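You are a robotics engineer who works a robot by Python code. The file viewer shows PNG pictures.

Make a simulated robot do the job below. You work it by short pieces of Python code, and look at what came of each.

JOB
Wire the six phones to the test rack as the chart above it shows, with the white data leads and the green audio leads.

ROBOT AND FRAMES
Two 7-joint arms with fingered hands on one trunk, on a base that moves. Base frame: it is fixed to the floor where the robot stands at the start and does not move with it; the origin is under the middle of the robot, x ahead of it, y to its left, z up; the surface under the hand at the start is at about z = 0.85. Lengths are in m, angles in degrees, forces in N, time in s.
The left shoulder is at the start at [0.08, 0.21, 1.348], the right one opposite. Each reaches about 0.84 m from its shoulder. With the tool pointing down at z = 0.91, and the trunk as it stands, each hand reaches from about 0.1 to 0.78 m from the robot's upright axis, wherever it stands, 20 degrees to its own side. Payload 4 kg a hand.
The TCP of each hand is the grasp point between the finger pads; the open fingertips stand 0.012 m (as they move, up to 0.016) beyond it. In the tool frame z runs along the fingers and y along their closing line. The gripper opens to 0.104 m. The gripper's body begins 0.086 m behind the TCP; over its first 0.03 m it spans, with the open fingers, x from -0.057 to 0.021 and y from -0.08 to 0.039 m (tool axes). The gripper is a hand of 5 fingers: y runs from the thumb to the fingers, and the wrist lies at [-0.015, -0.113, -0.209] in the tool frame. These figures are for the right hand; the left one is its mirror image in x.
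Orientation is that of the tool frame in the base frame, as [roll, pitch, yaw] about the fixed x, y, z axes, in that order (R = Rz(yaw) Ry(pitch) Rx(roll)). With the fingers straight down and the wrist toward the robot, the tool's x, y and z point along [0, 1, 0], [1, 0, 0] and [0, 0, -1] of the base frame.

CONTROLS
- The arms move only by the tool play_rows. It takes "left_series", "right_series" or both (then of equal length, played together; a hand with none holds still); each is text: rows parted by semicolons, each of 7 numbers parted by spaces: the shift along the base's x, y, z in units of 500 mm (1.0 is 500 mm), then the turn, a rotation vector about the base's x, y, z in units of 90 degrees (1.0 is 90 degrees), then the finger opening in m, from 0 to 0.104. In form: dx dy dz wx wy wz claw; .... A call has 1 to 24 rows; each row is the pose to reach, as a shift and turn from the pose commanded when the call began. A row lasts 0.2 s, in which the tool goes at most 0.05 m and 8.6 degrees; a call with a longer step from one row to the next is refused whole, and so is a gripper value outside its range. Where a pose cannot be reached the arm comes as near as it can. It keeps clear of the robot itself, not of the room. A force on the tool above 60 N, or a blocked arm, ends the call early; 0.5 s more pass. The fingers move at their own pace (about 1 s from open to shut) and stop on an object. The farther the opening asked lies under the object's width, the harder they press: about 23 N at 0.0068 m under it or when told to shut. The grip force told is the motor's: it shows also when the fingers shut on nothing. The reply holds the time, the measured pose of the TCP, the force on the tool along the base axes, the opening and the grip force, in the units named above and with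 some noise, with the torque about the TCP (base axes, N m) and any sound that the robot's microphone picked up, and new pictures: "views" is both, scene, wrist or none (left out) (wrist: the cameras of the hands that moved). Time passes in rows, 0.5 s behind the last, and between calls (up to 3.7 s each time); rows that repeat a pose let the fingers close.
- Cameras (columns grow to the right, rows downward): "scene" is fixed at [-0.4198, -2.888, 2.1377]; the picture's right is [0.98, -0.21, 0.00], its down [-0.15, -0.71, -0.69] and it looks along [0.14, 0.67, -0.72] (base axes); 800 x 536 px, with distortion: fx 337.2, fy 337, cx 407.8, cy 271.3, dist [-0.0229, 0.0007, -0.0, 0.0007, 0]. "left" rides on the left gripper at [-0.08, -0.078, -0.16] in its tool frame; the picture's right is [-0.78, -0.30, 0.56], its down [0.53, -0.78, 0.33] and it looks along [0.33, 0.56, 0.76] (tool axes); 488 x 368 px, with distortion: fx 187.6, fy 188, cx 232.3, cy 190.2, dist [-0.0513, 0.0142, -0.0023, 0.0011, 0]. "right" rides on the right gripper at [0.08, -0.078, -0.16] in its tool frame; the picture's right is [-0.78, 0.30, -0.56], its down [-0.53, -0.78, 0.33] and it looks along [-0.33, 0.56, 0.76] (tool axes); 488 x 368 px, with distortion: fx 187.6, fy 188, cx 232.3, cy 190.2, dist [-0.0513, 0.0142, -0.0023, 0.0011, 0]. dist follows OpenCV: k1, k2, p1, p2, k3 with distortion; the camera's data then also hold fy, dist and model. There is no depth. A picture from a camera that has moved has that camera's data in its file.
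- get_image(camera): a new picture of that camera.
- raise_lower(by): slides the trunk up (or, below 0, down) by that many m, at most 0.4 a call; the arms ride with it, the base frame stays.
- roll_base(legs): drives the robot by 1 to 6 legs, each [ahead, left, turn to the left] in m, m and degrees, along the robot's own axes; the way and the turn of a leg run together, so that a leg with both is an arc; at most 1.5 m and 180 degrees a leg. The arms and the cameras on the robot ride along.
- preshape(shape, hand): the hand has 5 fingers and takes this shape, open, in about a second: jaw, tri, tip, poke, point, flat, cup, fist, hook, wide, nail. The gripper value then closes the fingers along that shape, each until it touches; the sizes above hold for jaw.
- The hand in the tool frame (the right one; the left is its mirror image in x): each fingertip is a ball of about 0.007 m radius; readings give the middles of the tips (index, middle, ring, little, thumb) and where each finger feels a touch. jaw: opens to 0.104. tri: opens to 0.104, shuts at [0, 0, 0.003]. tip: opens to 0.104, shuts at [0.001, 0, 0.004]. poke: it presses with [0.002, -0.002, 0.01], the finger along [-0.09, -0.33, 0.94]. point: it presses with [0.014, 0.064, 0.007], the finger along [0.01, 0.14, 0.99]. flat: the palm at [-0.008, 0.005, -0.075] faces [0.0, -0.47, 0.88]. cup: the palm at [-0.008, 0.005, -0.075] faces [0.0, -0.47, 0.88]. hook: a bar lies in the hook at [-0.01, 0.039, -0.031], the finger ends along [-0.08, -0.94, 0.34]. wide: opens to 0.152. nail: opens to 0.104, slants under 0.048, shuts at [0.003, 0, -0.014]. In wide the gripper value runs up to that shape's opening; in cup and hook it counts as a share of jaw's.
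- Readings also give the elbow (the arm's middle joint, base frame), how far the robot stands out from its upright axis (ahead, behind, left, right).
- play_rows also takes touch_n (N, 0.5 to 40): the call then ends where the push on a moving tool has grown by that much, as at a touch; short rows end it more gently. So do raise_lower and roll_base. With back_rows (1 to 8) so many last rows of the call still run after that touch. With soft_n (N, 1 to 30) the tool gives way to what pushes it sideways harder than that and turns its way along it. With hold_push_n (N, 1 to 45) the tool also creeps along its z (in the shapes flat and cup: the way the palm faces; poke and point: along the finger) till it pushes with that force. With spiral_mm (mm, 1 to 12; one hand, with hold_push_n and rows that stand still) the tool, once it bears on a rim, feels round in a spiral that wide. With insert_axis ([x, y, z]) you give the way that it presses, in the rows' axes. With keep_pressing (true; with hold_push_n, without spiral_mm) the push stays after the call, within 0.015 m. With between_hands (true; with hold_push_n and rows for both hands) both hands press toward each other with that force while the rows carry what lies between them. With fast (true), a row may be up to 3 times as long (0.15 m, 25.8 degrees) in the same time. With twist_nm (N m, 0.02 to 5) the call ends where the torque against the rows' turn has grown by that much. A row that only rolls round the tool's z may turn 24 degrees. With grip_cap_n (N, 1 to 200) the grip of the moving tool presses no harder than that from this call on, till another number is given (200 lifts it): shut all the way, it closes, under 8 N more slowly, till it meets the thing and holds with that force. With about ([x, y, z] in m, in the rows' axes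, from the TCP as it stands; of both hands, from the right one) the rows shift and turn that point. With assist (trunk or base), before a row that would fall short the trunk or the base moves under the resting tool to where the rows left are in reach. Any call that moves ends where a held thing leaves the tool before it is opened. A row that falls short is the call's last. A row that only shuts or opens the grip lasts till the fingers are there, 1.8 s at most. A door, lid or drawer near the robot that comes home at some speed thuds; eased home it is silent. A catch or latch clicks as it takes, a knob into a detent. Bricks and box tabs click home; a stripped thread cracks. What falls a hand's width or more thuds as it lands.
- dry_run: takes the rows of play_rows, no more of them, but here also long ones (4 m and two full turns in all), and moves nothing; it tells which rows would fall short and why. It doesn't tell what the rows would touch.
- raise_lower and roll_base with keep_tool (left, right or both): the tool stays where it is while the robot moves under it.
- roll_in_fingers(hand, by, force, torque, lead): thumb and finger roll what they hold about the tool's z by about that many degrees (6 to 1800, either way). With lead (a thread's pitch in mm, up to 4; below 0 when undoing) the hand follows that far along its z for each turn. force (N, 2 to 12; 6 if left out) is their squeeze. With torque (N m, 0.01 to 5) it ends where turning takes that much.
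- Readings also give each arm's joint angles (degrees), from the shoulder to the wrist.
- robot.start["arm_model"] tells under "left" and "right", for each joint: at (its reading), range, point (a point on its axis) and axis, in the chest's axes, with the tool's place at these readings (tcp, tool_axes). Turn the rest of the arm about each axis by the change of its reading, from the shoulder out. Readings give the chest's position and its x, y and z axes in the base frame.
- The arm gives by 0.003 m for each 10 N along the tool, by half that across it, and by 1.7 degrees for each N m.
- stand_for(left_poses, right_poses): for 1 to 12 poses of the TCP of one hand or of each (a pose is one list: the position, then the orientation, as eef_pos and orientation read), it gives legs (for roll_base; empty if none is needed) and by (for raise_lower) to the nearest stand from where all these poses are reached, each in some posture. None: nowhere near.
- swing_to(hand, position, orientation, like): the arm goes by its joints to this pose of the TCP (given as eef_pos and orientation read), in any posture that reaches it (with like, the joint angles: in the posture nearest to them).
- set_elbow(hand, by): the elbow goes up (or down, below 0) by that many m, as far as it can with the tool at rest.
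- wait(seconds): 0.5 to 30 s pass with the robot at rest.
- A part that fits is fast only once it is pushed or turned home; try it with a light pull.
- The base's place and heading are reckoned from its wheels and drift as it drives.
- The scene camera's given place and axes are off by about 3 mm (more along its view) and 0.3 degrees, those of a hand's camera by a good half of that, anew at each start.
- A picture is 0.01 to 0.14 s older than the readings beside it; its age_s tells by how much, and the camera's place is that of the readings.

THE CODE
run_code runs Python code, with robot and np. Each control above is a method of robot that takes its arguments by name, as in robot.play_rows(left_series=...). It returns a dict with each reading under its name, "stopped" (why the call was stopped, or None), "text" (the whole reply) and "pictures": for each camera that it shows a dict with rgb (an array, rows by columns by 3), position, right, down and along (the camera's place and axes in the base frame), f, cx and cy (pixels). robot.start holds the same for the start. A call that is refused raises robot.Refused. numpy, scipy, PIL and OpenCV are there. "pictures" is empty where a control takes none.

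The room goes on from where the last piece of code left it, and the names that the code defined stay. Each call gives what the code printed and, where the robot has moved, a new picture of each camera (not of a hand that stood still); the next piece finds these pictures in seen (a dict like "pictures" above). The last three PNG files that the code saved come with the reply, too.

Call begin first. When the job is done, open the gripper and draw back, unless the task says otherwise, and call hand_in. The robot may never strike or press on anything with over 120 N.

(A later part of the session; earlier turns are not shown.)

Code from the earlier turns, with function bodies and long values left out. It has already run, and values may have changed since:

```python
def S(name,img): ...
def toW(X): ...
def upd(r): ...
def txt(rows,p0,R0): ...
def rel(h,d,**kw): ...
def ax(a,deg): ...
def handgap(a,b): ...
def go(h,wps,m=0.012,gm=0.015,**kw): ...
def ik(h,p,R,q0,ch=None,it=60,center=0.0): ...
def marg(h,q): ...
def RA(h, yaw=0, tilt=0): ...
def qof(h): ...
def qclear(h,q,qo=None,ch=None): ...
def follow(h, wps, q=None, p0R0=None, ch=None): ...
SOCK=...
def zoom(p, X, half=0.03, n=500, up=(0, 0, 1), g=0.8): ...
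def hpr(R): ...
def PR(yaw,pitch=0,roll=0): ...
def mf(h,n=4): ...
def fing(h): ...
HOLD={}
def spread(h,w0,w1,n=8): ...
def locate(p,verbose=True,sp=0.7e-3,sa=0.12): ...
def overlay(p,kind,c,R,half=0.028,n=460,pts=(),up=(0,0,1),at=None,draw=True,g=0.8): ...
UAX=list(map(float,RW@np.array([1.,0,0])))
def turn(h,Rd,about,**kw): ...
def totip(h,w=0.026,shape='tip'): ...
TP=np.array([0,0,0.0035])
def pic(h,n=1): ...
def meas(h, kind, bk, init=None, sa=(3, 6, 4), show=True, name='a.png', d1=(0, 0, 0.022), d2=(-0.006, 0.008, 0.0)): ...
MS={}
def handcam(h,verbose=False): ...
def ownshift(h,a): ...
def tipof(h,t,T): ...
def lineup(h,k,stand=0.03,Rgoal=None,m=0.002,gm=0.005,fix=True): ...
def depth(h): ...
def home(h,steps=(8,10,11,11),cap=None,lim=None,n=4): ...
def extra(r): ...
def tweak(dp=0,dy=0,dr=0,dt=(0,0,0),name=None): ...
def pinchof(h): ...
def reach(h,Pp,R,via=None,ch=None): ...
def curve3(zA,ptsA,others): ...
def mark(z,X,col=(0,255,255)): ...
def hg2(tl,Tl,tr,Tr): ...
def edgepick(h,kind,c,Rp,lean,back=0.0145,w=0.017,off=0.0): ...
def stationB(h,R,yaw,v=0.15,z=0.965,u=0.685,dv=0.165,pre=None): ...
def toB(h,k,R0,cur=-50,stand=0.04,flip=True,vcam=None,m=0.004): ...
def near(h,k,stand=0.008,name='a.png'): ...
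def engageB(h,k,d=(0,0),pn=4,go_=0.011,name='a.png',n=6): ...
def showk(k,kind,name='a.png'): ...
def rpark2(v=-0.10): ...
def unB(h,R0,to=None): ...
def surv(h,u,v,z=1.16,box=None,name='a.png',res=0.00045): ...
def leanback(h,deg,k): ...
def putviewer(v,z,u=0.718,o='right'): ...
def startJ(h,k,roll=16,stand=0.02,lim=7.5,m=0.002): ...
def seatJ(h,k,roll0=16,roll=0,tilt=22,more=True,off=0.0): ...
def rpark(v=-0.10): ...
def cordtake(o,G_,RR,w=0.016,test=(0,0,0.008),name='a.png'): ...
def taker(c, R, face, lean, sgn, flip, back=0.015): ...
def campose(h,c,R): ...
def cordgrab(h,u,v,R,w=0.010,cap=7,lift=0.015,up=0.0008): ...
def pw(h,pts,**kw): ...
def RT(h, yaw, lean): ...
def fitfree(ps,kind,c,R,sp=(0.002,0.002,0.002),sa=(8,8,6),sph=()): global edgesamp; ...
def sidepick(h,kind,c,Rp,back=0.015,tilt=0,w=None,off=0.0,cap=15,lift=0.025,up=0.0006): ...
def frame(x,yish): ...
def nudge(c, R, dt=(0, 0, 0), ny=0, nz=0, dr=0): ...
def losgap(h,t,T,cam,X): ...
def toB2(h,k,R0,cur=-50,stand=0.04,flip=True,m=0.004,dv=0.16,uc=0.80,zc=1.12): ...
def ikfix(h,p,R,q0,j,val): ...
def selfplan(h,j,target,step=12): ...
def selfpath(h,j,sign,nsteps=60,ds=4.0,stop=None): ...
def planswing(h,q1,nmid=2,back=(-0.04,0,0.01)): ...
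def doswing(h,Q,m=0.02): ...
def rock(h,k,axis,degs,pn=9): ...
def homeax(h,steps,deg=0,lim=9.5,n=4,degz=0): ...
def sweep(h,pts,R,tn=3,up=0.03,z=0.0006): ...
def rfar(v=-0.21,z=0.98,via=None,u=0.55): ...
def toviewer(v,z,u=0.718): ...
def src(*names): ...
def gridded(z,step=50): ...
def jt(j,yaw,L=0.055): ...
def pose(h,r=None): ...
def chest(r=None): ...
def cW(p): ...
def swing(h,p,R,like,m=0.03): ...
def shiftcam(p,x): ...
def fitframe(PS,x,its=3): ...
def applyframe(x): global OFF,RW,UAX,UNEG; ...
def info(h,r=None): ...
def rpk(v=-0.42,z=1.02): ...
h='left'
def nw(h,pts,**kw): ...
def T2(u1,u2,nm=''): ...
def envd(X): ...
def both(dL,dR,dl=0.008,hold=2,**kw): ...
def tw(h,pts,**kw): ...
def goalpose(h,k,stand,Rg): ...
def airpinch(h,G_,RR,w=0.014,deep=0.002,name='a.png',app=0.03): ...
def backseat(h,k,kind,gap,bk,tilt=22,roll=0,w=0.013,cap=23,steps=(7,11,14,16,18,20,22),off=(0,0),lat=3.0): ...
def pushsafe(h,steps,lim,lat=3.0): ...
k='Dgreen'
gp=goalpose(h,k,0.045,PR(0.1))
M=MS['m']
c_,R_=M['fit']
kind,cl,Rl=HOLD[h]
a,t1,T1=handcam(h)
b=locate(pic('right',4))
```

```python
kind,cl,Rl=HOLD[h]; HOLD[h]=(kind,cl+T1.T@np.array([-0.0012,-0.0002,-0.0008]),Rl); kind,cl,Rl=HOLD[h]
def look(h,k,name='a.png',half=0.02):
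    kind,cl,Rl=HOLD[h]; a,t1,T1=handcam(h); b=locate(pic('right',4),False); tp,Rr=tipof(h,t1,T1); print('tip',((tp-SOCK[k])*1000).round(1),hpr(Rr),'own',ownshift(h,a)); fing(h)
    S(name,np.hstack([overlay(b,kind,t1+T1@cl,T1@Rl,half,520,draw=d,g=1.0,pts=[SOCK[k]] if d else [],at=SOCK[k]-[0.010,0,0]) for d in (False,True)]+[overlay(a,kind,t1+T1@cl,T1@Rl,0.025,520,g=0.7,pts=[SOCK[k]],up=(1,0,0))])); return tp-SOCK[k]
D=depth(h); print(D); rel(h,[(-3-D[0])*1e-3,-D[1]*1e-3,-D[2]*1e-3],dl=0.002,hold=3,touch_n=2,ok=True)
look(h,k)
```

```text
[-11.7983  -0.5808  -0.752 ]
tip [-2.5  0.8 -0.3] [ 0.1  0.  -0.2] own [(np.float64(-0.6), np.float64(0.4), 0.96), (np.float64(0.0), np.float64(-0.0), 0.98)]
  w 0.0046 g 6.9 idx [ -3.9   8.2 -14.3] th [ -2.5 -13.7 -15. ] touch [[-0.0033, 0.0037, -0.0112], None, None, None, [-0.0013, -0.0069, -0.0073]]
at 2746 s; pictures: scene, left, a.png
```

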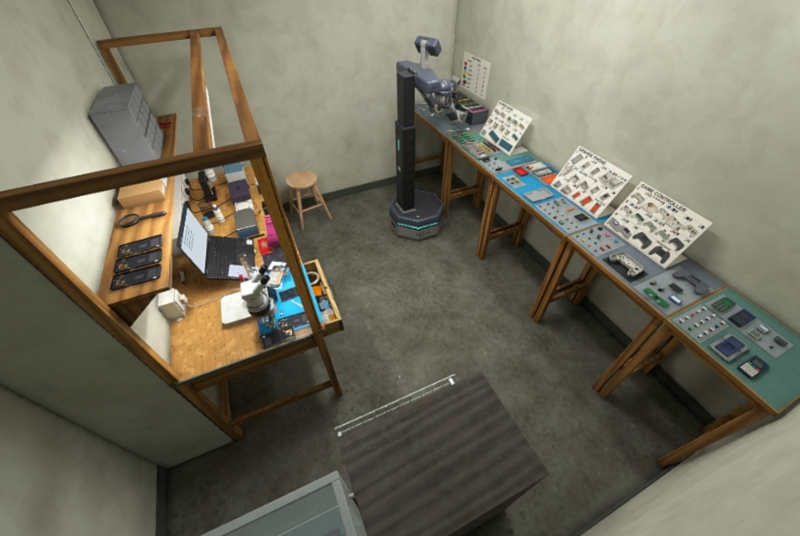

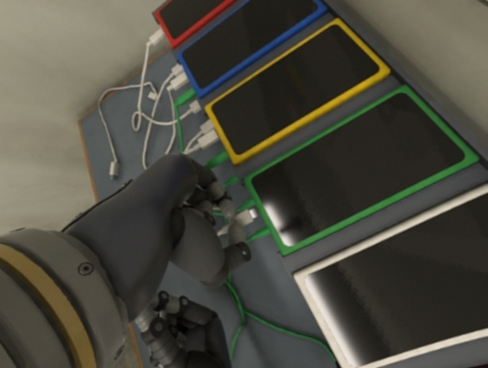

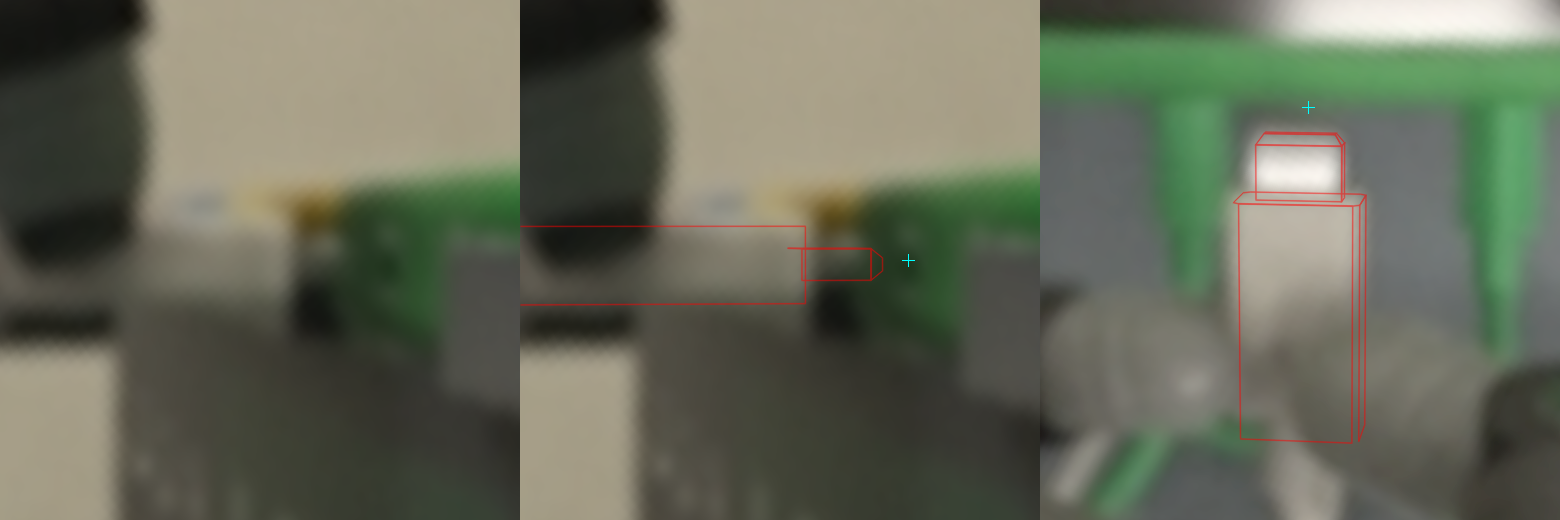

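```python
kind,cl,Rl=HOLD[h]; HOLD[h]=(kind,cl+T1.T@np.array([0.0005,0.0005,0.0003]),Rl)
rel(h,[0,-0.0012,0],dl=0.001,hold=3); print(depth(h).round(1))
r=rel(h,[0.0065,0,0],dl=0.0007,touch_n=2,ok=True,hold=2); print('touch',depth(h).round(1),mf(h,3))
look(h,k)
```

```text
[-2.  -0.2 -0.3]
STOPPED stopped in row 7 (left hand): the force on the tool changed by as much as was asked; the commanded pose now lies on the row's line, as far along as the tool got
touch [ 1.  -0.5  0.2] [-0.81 -0.61  0.28]
tip [ 0.9 -0.4 -0. ] [ 0.1  0.  -0.2] own [(np.float64(-0.9), np.float64(0.8), 0.95), (np.float64(0.0), np.float64(0.2), 0.97)]
  w 0.0046 g 6.6 idx [ -3.9   8.2 -14.3] th [ -2.5 -13.7 -15. ] touch [[-0.0024, 0.0035, -0.0107], None, None, None, [-0.0034, -0.008, -0.0081]]
at 2750 s; pictures: scene, left, a.png
```

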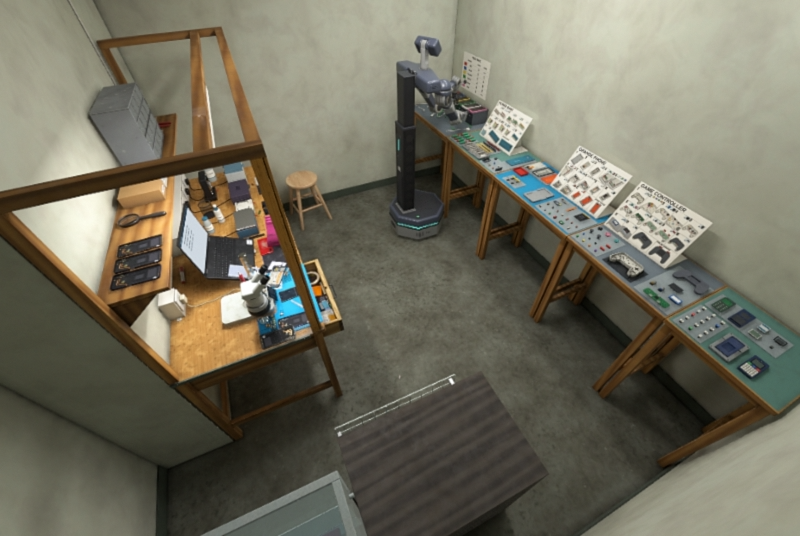

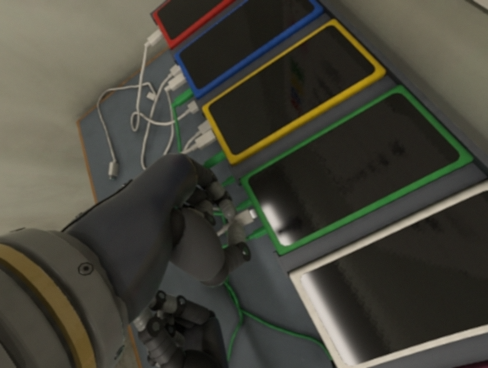

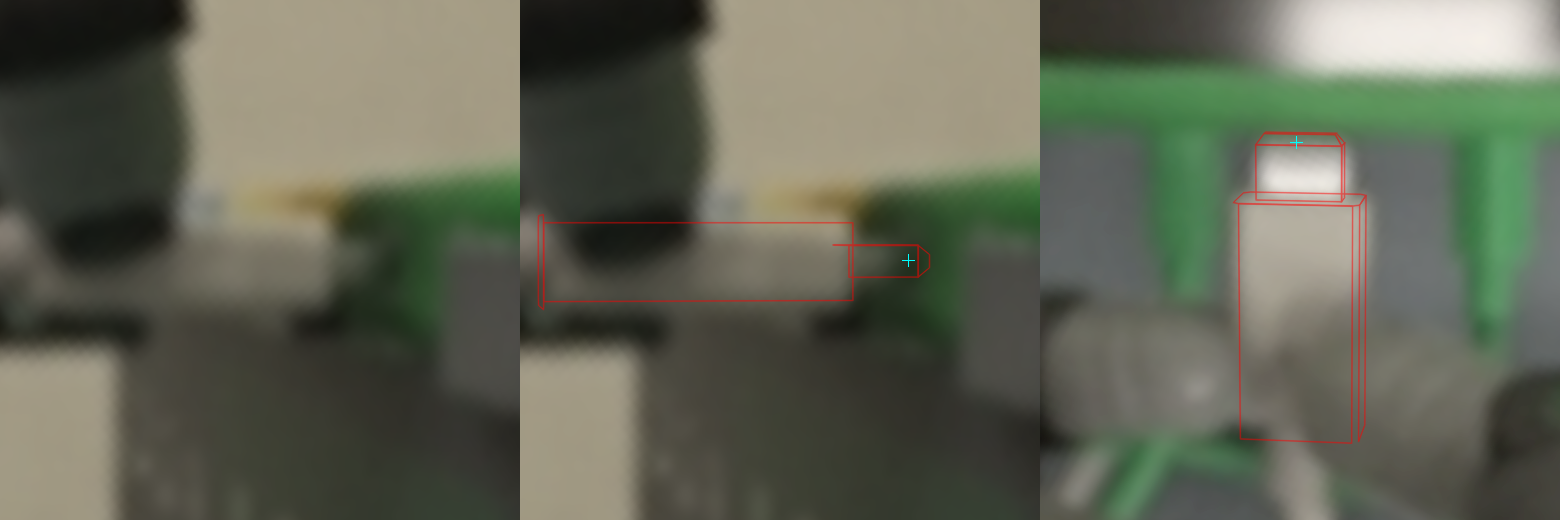

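```python
home(h,steps=(2.5,3,3.5,4),lim=4.0,n=3); look(h,k)
```

```text
2.5 None [ 1.5 -0.2  0.6] [-1.5 -0.5 -0. ] {}
3 None [ 1.6 -0.3  0.5] [-2.   0.2  0.4] {}
3.5 None [ 1.9 -0.3  0.5] [-3.7  0.3 -0. ] {}
4 None [ 1.9 -0.3  0.5] [-3.8  0.1  0.2] {}
  w 0.0046 g 7.1 idx [ -4.2   8.7 -12.7] th [ -2.5 -13.7 -15. ] touch [[-0.0034, 0.0035, -0.0105], None, None, None, [-0.0019, -0.0067, -0.0084]]
tip [ 1.9 -0.3  0.5] [ 0.1  0.  -0.3] own [(np.float64(-1.7), np.float64(1.1), 0.95), (np.float64(-0.3), np.float64(0.3), 0.97)]
  w 0.0046 g 7.1 idx [ -4.2   8.7 -12.7] th [ -2.5 -13.7 -15. ] touch [[-0.0034, 0.0035, -0.0105], None, None, None, [-0.0019, -0.0067, -0.0084]]
at 2753 s; pictures: scene, a.png
```

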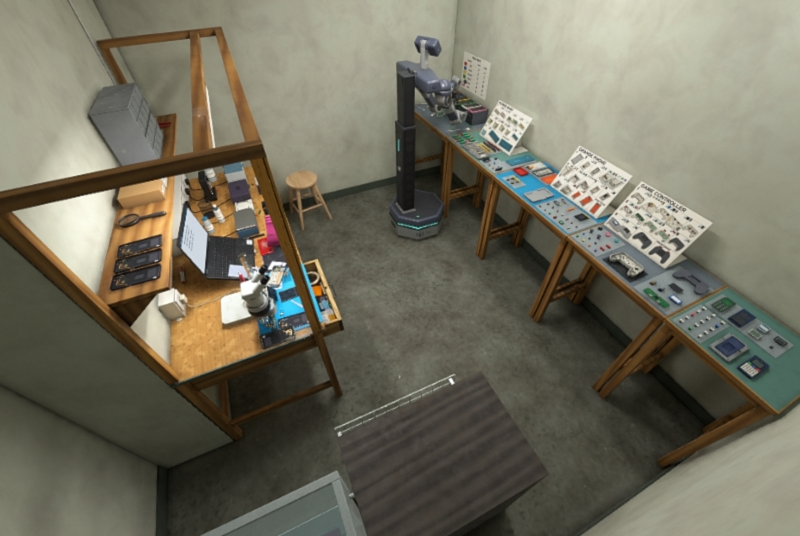

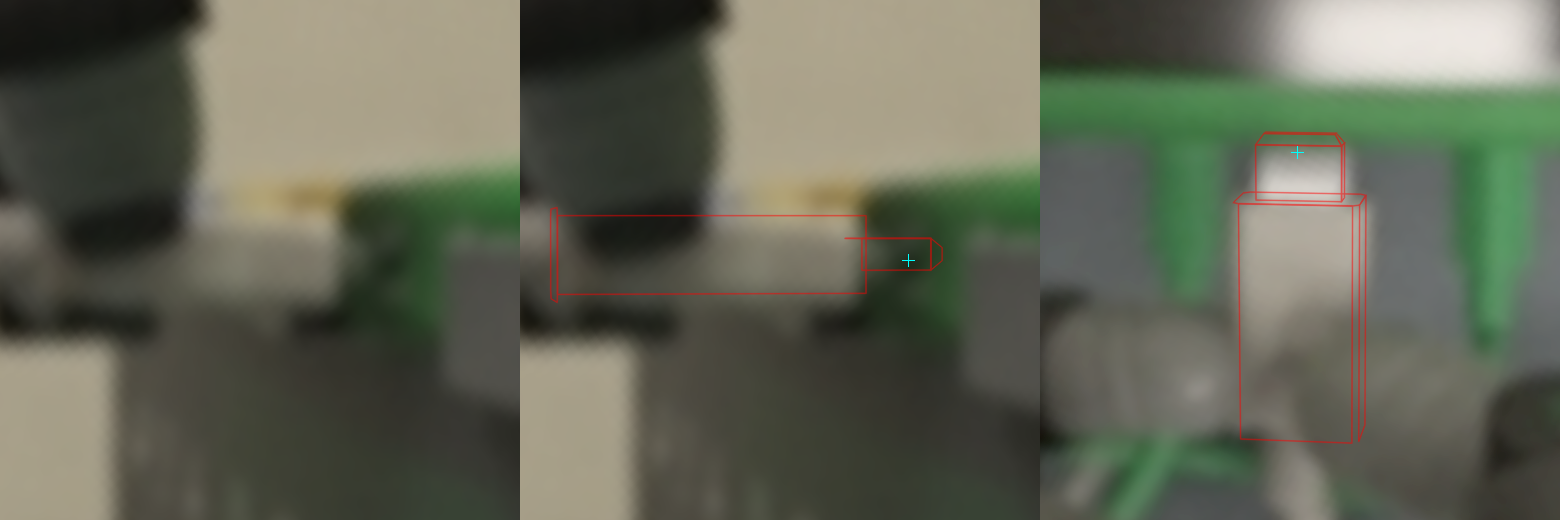

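```python
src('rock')
def wiggle(h,axis,angs,pn=3.5,about=None,hold=2,lim=3.6):
    cur=0
    for g in angs:
        t,T=pose(h); tp,Rr=tipof(h,t,T); ab=tp-Rr[:,0]*0.001 if about is None else about
        n=max(1,int(np.ceil(abs(g-cur)/1.5))); rows=[]
        for i in list(range(1,n+1))+[n]*hold:
            Ri=ax(axis,(g-cur)*i/n); rows.append((ab+Ri@(t-ab),Ri@T,0.0))
        r=upd(robot.play_rows(**{h+'_series':txt(rows,t,T)},views='none',hold_push_n=pn,insert_axis=UAX)); cur=g
        D=depth(h); print(g,r['stopped'],D.round(1),toW(r[h+'_mean force']).round(1),r[h+'_grip_width'],extra(r))
        if D[0]>lim or r['stopped']: break
    return cur
cur=wiggle(h,[1,0,0],(-4,-8,0,4,8)); print(cur); look(h,k)
```

```text
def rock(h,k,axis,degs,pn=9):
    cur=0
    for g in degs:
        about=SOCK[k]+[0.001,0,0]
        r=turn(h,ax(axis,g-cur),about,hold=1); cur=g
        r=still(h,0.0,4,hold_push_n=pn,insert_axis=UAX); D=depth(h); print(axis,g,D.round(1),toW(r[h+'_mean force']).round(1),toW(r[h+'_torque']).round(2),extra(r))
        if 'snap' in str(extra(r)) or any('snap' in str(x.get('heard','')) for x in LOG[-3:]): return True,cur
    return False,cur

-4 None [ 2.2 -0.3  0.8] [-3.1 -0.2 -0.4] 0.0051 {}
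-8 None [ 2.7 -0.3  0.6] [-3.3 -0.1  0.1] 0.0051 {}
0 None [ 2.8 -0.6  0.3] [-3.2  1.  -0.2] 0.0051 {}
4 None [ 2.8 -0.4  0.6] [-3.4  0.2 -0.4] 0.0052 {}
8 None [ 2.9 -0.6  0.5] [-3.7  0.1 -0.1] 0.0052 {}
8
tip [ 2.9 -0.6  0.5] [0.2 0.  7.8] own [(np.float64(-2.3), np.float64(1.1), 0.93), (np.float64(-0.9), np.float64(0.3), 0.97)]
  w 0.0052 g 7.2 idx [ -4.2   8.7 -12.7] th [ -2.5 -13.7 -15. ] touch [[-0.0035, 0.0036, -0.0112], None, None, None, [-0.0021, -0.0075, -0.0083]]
at 2760 s; pictures: scene, left, a.png
```

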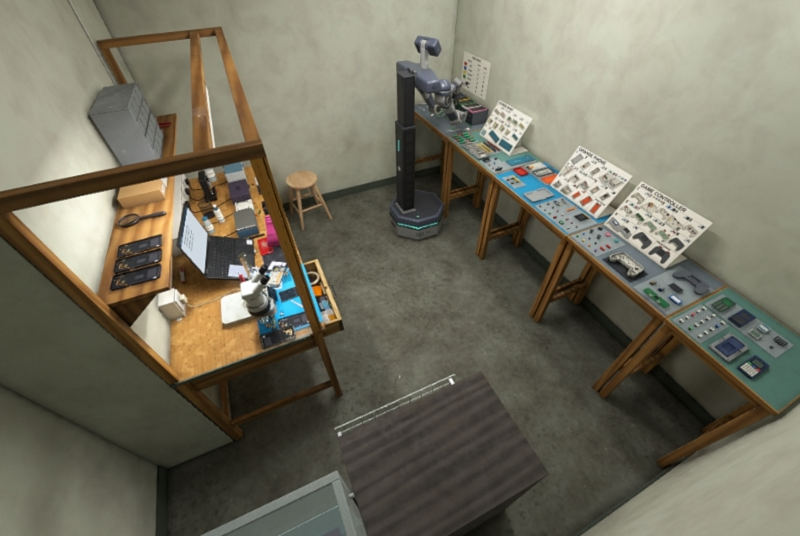

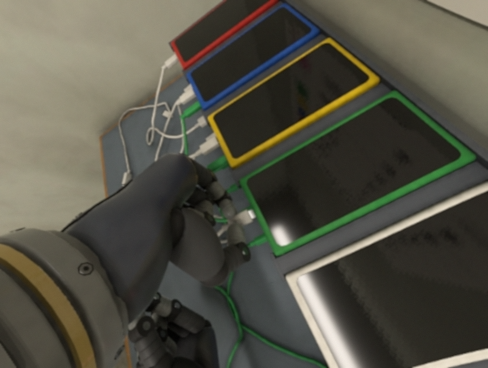

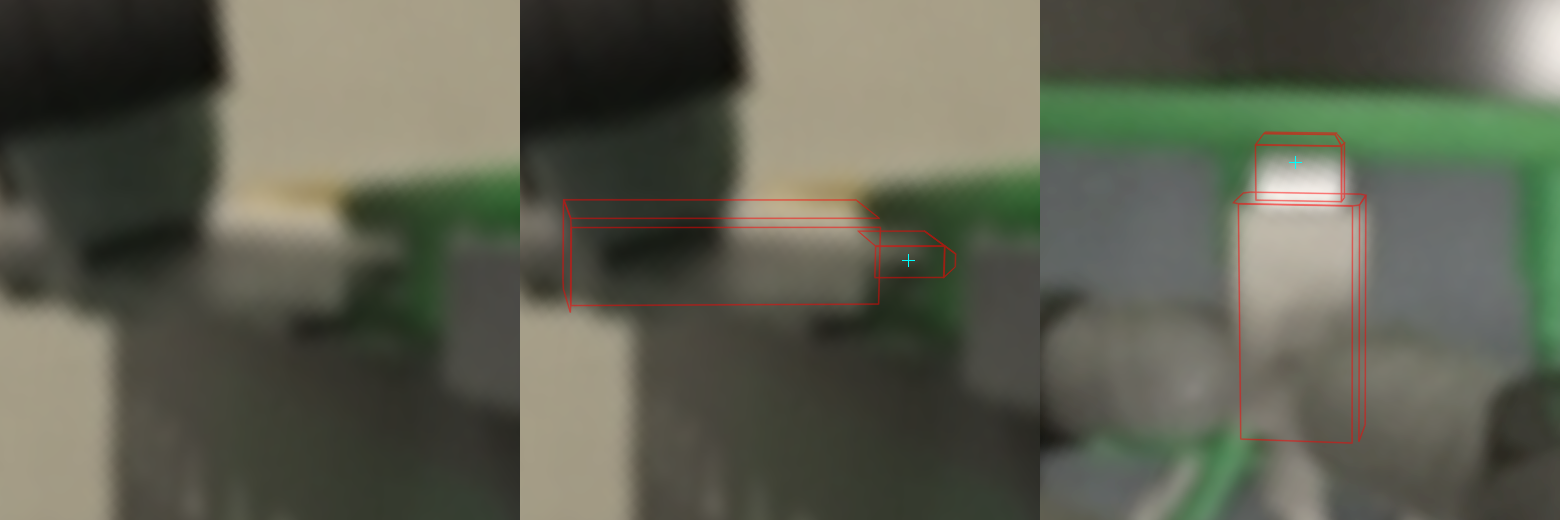

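```python
t,T=pose(h); tp,Rr=tipof(h,t,T); turn(h,ax([1,0,0],-5),tp)
rel(h,[-0.012,0,0],dl=0.002); fing(h)
rel('right',[-0.03,-0.07,0.0])
nw(h,[([0.70,0.045,0.985],RA(h,0,5)@ax([1,0,0],0)),([0.68,0.05,1.0],RA(h,0,0))],dl=0.008,da=3,hold=3,m=0.004); fing(h); info(h)
b=locate(pic('right',3)); X0=pinchof(h)+[-0.05,0,-0.04]
z1=zoom(b,X0,0.08,700)
pr_,Rr_=pose('right'); go('right',[([0.53,-0.10,0.96],RA('right',100,75))],m=0.004,gm=0.008,chunk=8,hold=3); b2=locate(pic('right',3)); z2=zoom(b2,X0,0.08,700); info('right')
S('a.png',np.hstack([gridded(z1),gridded(z2)])); print(b['position'],b2['position'])
```

```text
w 0.0052 g 6.9 idx [ -4.2   8.7 -12.7] th [ -4.5 -12.5 -14.2] touch [[-0.003, 0.0039, -0.011], None, None, None, [-0.0033, -0.0073, -0.0078]]
  w 0.0052 g 7.0 idx [ -4.2   8.7 -12.7] th [ -2.6 -13.5 -14.8] touch [[-0.0033, 0.0033, -0.0119], None, None, None, [-0.0048, -0.0083, -0.0082]]
left p [0.6765 0.0507 0.9853] x [-1. -0. -0.] z [ 0. -0. -1.] F [-0.3 -0.1  0. ] w 0.0052 g 7.0 
   q [3.5, 37.1, 6.3, 86.3, -43.4, -110.2, 61.7] elb [ 0.421 -0.11   1.017] stop None
locate right 4 0 shift [-0.24  0.06 -0.16] rot [0.09 0.08 0.07] med 0.15
locate right 13 0 shift [-0.45 -0.13  0.67] rot [-0.01  0.04  0.05] med 0.37
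right p [ 0.5302 -0.0992  0.958 ] x [-0.04  0.26  0.97] z [-0.17  0.95 -0.26] F [ 0.2 -0.5 -0.3] w 0.0 g 4.9 
   q [-1.8, 3.2, -48.0, 90.3, 43.5, -19.2, 38.7] elb [ 0.256 -0.551  0.965] stop None
[ 0.703  -0.2272  0.9656] [ 0.4784 -0.2428  1.076 ]
at 2771 s; pictures: scene, right, left, a.png
```

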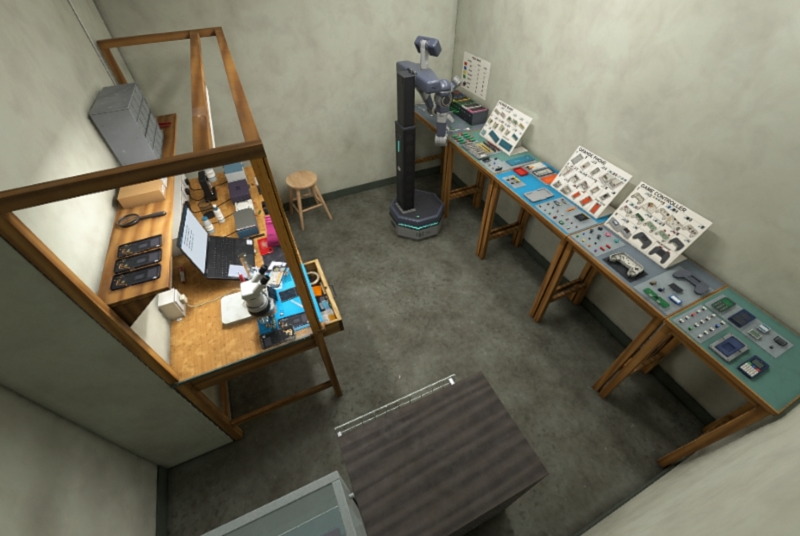

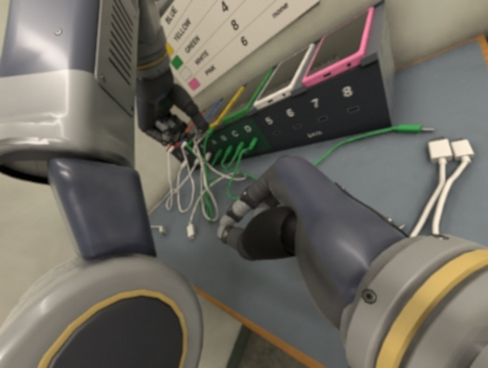

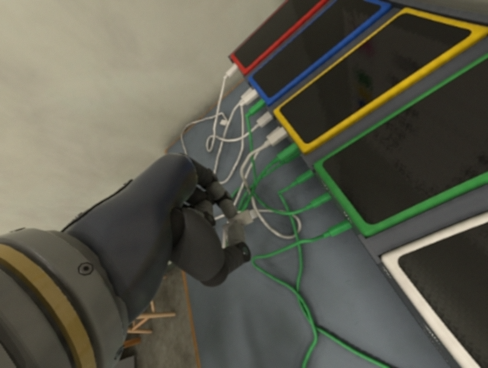

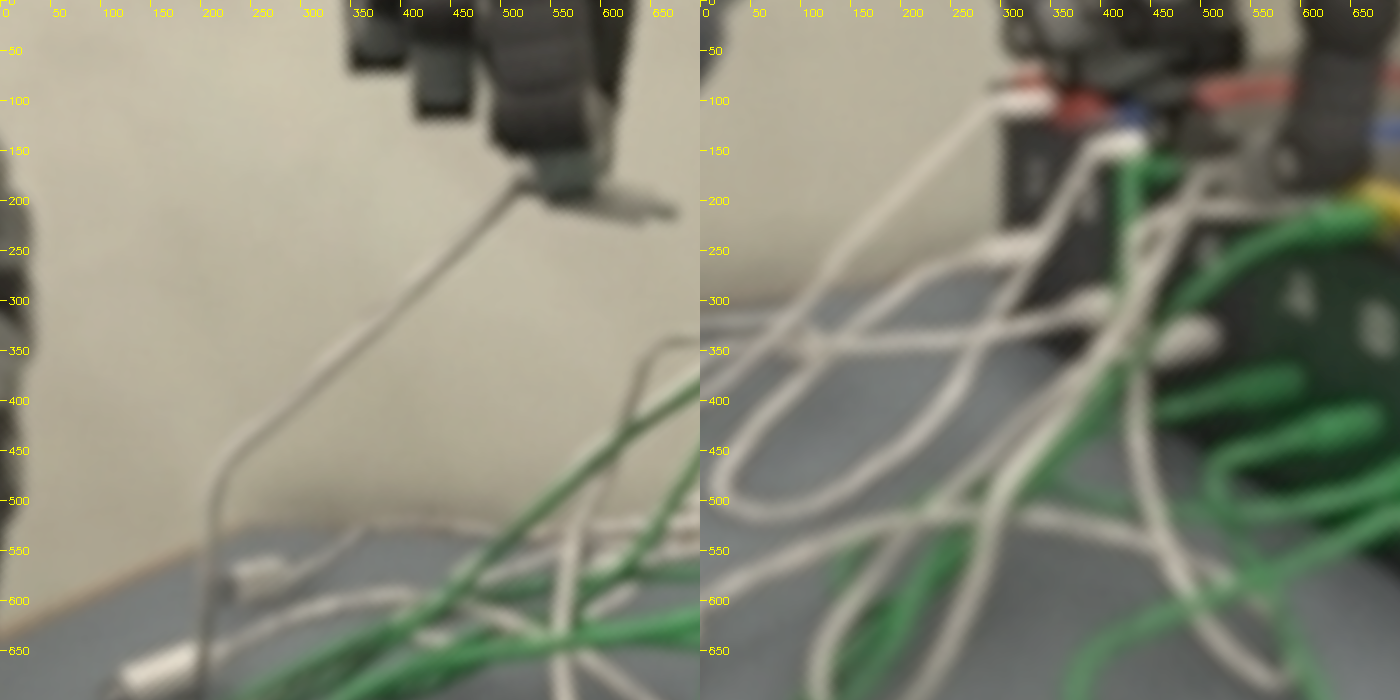

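```python
C_=curve3(z1,[(515,190),(460,242),(400,298),(345,348),(290,402),(228,462)],[(z2,[(508,175),(475,235),(440,298),(385,380),(340,435),(298,495),(280,560)])])
print(np.c_[(C_[:,:3]*1000).round(1),C_[:,3].round(1),np.linalg.norm(C_[:,:3]-C_[0,:3],axis=1).round(3)])
d_=C_[1,:3]-C_[4,:3]; d_/=np.linalg.norm(d_); print(d_)
G_=C_[3,:3]
best=[]
for yaw in (0,10,20,30,45):
  for pit in (0,20,40):
    for roll in (50,65,80,90):
        RR=ax([0,0,1],yaw)@ax([0,1,0],-pit)@ax([1,0,0],roll)@RA('right',0,0)
        if abs(RR[:,1]@d_)>0.35: continue
        tR=G_-RR@TP; q,e,pts=ik('right',tR,RR,qof('right'),center=0.2)
        if e<1e-3: best.append((yaw,pit,roll,round(RR[:,1]@d_,2),round(marg('right',q)),np.round(qclear('right',q),3),handgap(pose('left'),(tR,RR)),q.round(0)))
for x in best: print(x)
```

```text
[[667.5    46.9   994.9     0.6     0.   ]
 [656.2    42.1   983.5     0.1     0.017]
 [644.     37.2   971.4     0.3     0.035]
 [632.5    34.2   960.6     0.6     0.051]
 [620.3    33.2   948.8     0.6     0.067]
 [606.9    30.8   935.5     0.4     0.086]]
[0.7064 0.1763 0.6855]
(0, 40, 50, np.float64(-0.17), 19, array([ 0.089, -0.053]), np.float64(0.006), array([-69.,  55.,  10.,  41., -38., -65., 153.]))
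(0, 40, 65, np.float64(-0.14), 31, array([ 0.078, -0.086]), np.float64(0.007), array([-65.,  45.,   9.,  54., -23., -53., 141.]))
(0, 40, 80, np.float64(-0.1), 44, array([ 0.066, -0.047]), np.float64(0.031), array([-55.,  38.,  -0.,  57.,   1., -39., 128.]))
(0, 40, 90, np.float64(-0.07), 52, array([ 0.058, -0.011]), np.float64(0.048), array([-43.,  37., -15.,  54.,  26., -29., 115.]))
(10, 20, 50, np.float64(-0.34), 30, array([ 0.09 , -0.072]), np.float64(-0.049), array([-55.,  64.,  -9.,  32.,   2., -73., 137.]))
(10, 40, 50, np.float64(-0.08), 31, array([ 0.089, -0.074]), np.float64(-0.008), array([-63.,  51.,   1.,  47., -24., -63., 141.]))
(10, 40, 65, np.float64(-0.07), 42, array([ 0.078, -0.073]), np.float64(-0.005), array([-54.,  44.,  -5.,  55.,  -4., -52., 130.]))
(10, 40, 80, np.float64(-0.07), 52, array([ 0.066, -0.022]), np.float64(0.025), array([-41.,  41., -20.,  54.,  25., -38., 114.]))
(10, 40, 90, np.float64(-0.06), 46, array([0.058, 0.014]), np.float64(0.046), array([-32.,  43., -34.,  48.,  56., -30.,  95.]))
(20, 20, 50, np.float64(-0.25), 29, array([ 0.09 , -0.081]), np.float64(-0.049), array([-50.,  65., -17.,  31.,  14., -71., 127.]))
(20, 20, 65, np.float64(-0.33), 36, array([ 0.085, -0.055]), np.float64(-0.011), array([-42.,  58., -22.,  38.,  32., -63., 117.]))
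(20, 40, 50, np.float64(0.0), 42, array([ 0.089, -0.079]), np.float64(-0.02), array([-55.,  49., -10.,  50.,  -9., -61., 130.]))
(20, 40, 65, np.float64(-0.02), 51, array([ 0.078, -0.047]), np.float64(-0.013), array([-44.,  46., -19.,  53.,  15., -50., 118.]))
(20, 40, 80, np.float64(-0.05), 46, array([0.066, 0.004]), np.float64(0.023), array([-33.,  47., -33.,  48.,  50., -38.,  96.]))
(20, 40, 90, np.float64(-0.06), 36, array([0.058, 0.038]), np.float64(0.042), array([-30.,  50., -37.,  38.,  80., -36.,  71.]))
(30, 20, 50, np.float64(-0.18), 26, array([ 0.09 , -0.094]), np.float64(-0.044), array([-47.,  67., -24.,  28.,  25., -69., 115.]))
(30, 20, 65, np.float64(-0.28), 27, array([ 0.085, -0.049]), np.float64(-0.016), array([-40.,  64., -27.,  29.,  45., -63., 103.]))
(30, 40, 50, np.float64(0.07), 49, array([ 0.089, -0.071]), np.float64(-0.032), array([-47.,  50., -20.,  51.,   6., -58., 119.]))
(30, 40, 65, np.float64(0.02), 47, array([ 0.078, -0.032]), np.float64(-0.017), array([-37.,  50., -29.,  49.,  34., -48., 103.]))
(30, 40, 80, np.float64(-0.04), 35, array([0.066, 0.021]), np.float64(0.025), array([-32.,  53., -37.,  37.,  71., -42.,  75.]))
(30, 40, 90, np.float64(-0.08), 19, array([0.058, 0.032]), np.float64(0.034), array([-34.,  58., -32.,  21.,  93., -48.,  50.]))
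(45, 20, 50, np.float64(-0.09), 12, array([ 0.086, -0.087]), np.float64(-0.058), array([-46.,  74., -29.,  14.,  39., -65.,  93.]))
(45, 40, 50, np.float64(0.15), 44, array([ 0.085, -0.055]), np.float64(-0.041), array([-38.,  54., -31.,  46.,  29., -54.,  99.]))
(45, 40, 65, np.float64(0.05), 33, array([ 0.073, -0.013]), np.float64(-0.012), array([-34.,  58., -37.,  35.,  61., -49.,  75.]))
at 2771 s; pictures: none, as the robot has not moved
```

```python
RR=ax([0,0,1],20)@ax([0,1,0],-40)@ax([1,0,0],90)@RA('right',0,0); G_=C_[3,:3]*0.75+C_[4,:3]*0.25
tR=G_-RR@TP; print(RR.round(2))
wps=[(tR-RR[:,2]*0.08+[0.01,0,0],RR)]; q,mm=follow('right',wps); print(q.round(0),mm,qclear('right',q))
go('right',wps,m=0.004,gm=0.008,chunk=6,hold=2,w=0.014); info('right'); print(qclear('right',qof('right')))
b=locate(pic('right',3)); z=zoom(b,G_,0.05,600); mark(z,C_[:,:3]); mark(z,G_,(255,0,0)); S('b.png',z['rgb'])
```

```text
[[ 0.72  0.6  -0.34]
 [ 0.26  0.22  0.94]
 [ 0.64 -0.77 -0.  ]]
[-18.  46. -39.  46.  82. -44.  67.] 43.68479827289926 (np.float64(0.049659098486639776), np.float64(0.05157162861074989))
right p [ 0.6659 -0.0452  0.9576] x [0.72 0.26 0.64] z [-0.34  0.94  0.  ] F [-1.  -0.3 -0.3] w 0.0154 g 0.0 
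   q [-18.2, 44.3, -36.9, 47.3, 79.4, -44.6, 67.2] elb [ 0.444 -0.487  1.04 ] stop None
(np.float64(0.05266134169040274), np.float64(0.05292870013477))
locate right 2 36 shift [0.56 0.11 0.42] rot [-0.09  0.11  0.11] med 0.29
at 2774 s; pictures: scene, right, b.png
```

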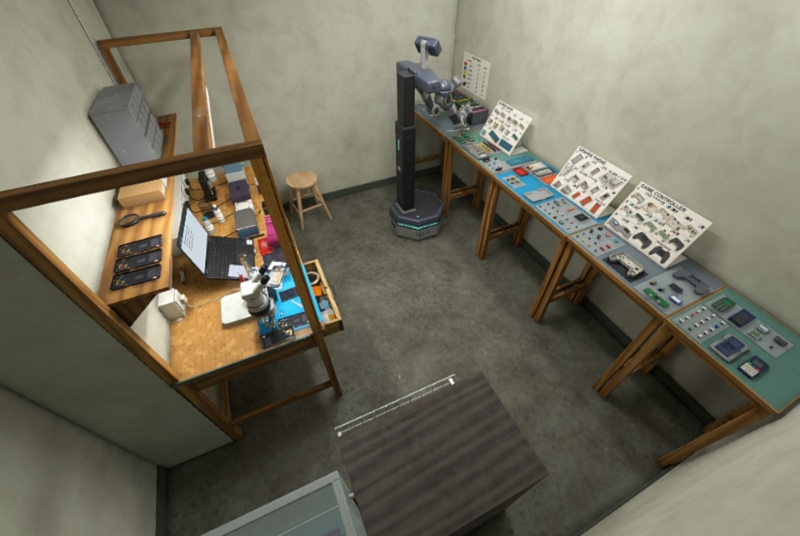

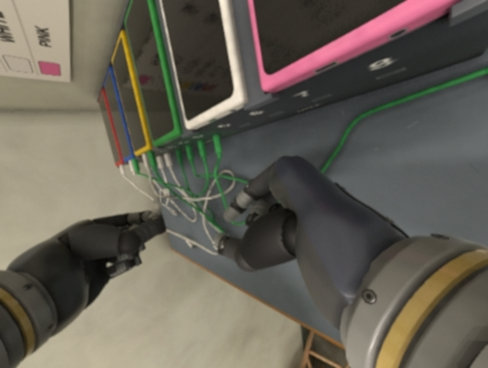

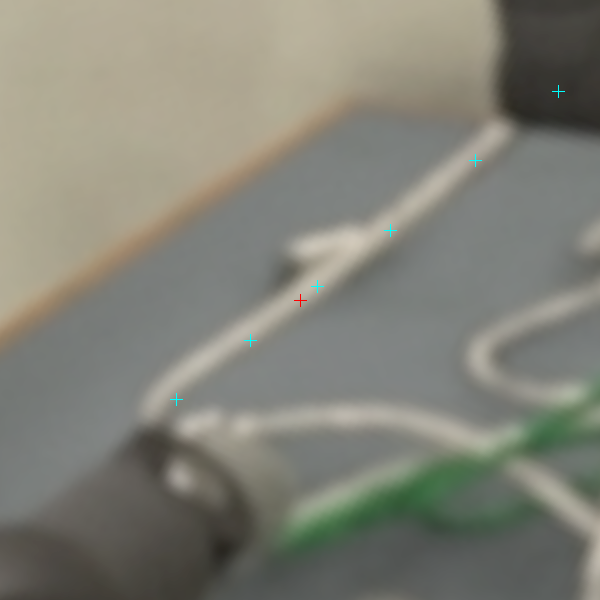

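```python
C2=curve3(z1,[(460,242),(400,298),(345,348),(290,402),(228,462)],[(z,[(505,127),(440,183),(380,232),(320,278),(250,326),(190,368),(155,400)]),(z2,[(508,175),(475,235),(440,298),(385,380),(340,435),(298,495),(280,560)])])
print(np.c_[(C2[:,:3]*1000).round(1),C2[:,3].round(1)])
C3=curve3(z1,[(345,348),(290,402)],[(z,[(505,127),(440,183),(380,232),(320,278),(250,326),(190,368),(155,400)])]); print((C3*1000).round(1))
G_=(C2[2,:3]*0.75+C2[3,:3]*0.25+C3[0,:3]*0.75+C3[1,:3]*0.25)/2
airpinch('right',G_,RR,w=0.014,deep=0.0015)
```

```text
[[656.1  42.6 983.6   5.4]
 [643.9  37.7 971.4   4.6]
 [632.4  34.6 960.6   4.9]
 [619.9  34.6 948.7  10.2]
 [606.5  31.9 935.4  13. ]]
[[631.5  38.  960.5 205.4]
 [617.5  42.1 948.2 346.6]]
err [1.2 0.8 0.3]
  w 0.0 g 4.5 idx [2.7 1.5 2.4] th [  1.1 -10.4   4.1] touch None
tips apart 11.6
at 2782 s; pictures: scene, right, a.png
```

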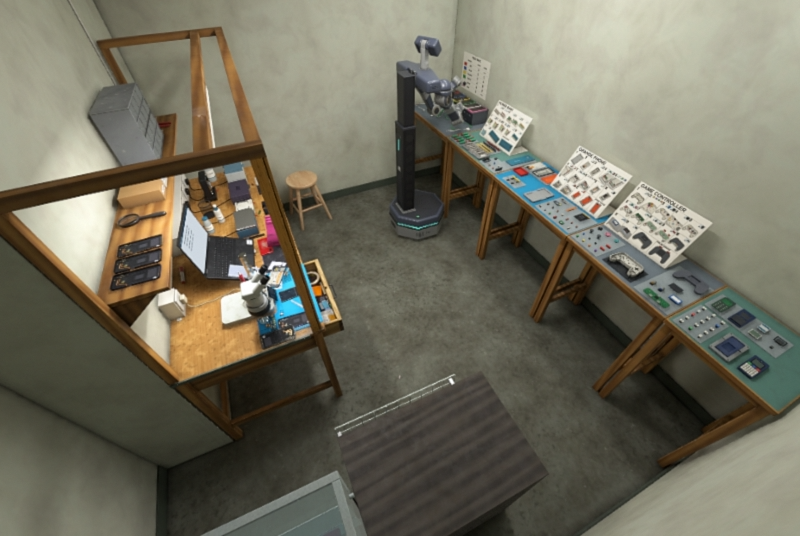

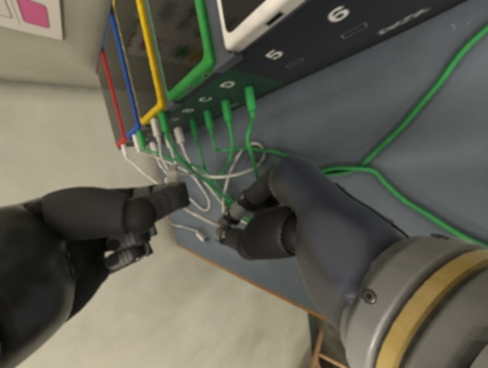

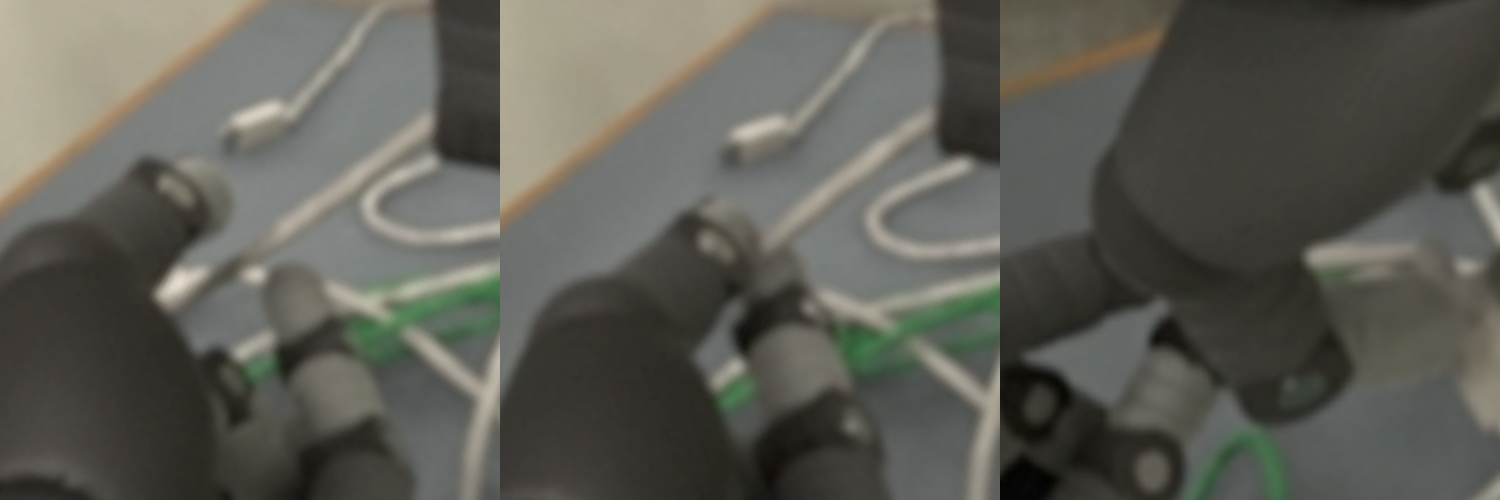

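```python
rel('right',[0.008,-0.004,-0.006],dl=0.003,hold=2); fing('right')
b=pic('right',2); z_=zoom(b,pinchof('right'),0.04,500); mark(z_,pinchof('right'))
rel('right',[-0.008,0.0,0.012],dl=0.003,hold=2); fing('right'); fing(h)
b=pic('right',2); z2_=zoom(b,pinchof('right'),0.04,500); mark(z2_,pinchof('right'))
S('a.png',np.hstack([z_['rgb'],z2_['rgb']]))
```

```text
w 0.0 g 6.9 idx [4.4 2.3 3.5] th [ 0.9 -8.8  3.8] touch None
  w 0.0 g 7.3 idx [4.4 2.3 3.5] th [ 0.9 -8.8  3.8] touch None
  w 0.0048 g 6.5 idx [ -4.1   8.  -12.8] th [ -2.6 -13.5 -14.8] touch [[-0.003, 0.004, -0.0093], None, None, None, [-0.0029, -0.0075, -0.008]]
at 2785 s; pictures: scene, right, a.png
```

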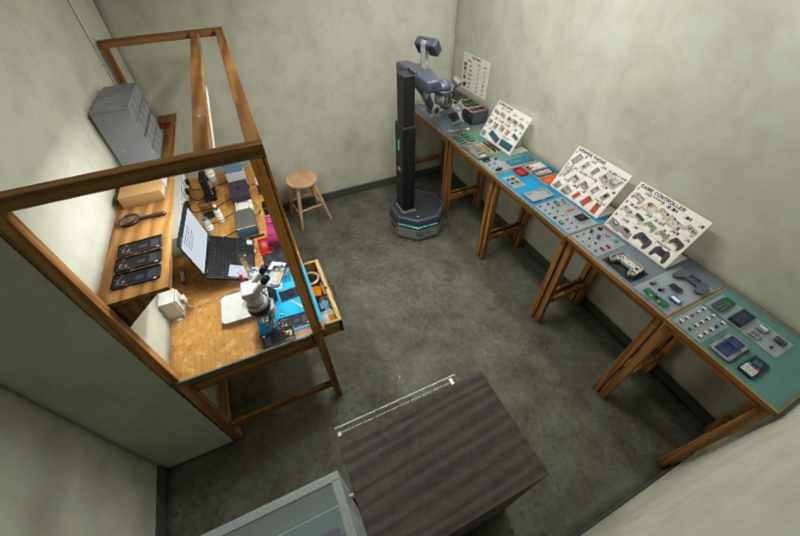

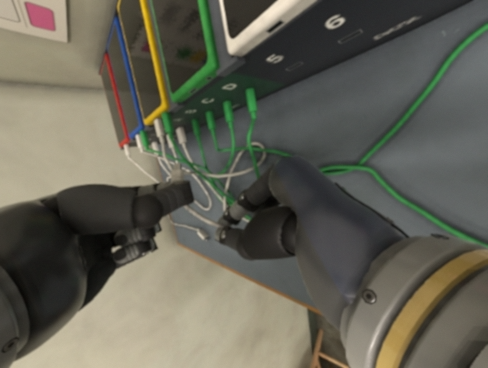

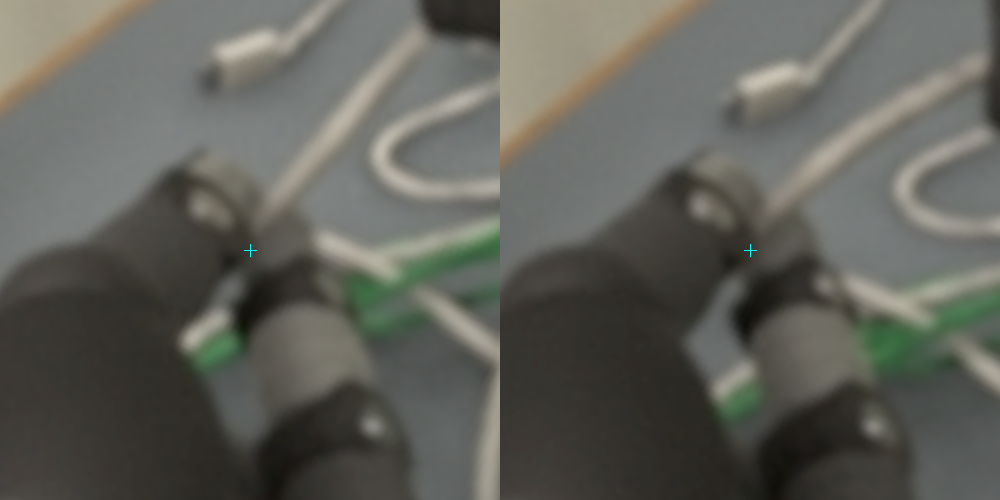

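```python
spread(h,0.006,0.022,5); rel(h,[0.005,0.01,0.03],dl=0.01)
go(h,[([0.66,0.12,1.04],RA(h,-20,15)),([0.62,0.19,1.04],RA(h,-70,40))],m=0.004,gm=0.008,chunk=8); totip(h,0.022); info(h)
RH=RA('right',100,30)
wps=[(np.array([0.60,0.02,0.985])-RH@TP,RH)]; q,mm=follow('right',wps); print(q.round(0),mm,qclear('right',q))
tw('right',[([0.60,0.02,0.985],RH)],m=0.004,gm=0.008,dl=0.01,da=3,chunk=12,hold=6); info('right'); fing('right')
upd(robot.wait(seconds=2)); a=pic(h,2); b=pic('right',2); X0=pinchof('right')+[0,0.04,-0.03]
z1=zoom(a,X0,0.07,700); z2=zoom(b,X0,0.07,700); S('a.png',np.hstack([gridded(z1),gridded(z2)]))
```

```text
left p [0.6207 0.1905 1.0393] x [-0.27  0.72 -0.64] z [ 0.22 -0.61 -0.76] F [-0.2 -0.2 -0.6] w 0.0204 g 0.1 
   q [45.6, 47.5, 30.6, 73.7, 32.5, -110.9, -19.8] elb [0.411 0.026 1.05 ] stop None
[-31.  64. -68.  60.  24. -60.  92.] 44.011205976888974 (np.float64(0.12594510778935103), np.float64(0.06599555670313806))
right p [0.5995 0.0184 0.9887] x [-0.15  0.85  0.5 ] z [-0.09  0.49 -0.87] F [0.6 0.5 0. ] w 0.0 g 7.2 
   q [-30.3, 64.4, -68.9, 61.1, 24.3, -60.5, 92.9] elb [ 0.494 -0.417  1.132] stop None
  w 0.0 g 7.2 idx [4.4 2.3 3.5] th [ 0.9 -8.8  3.8] touch None
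at 2807 s; pictures: scene, right, left, a.png
```

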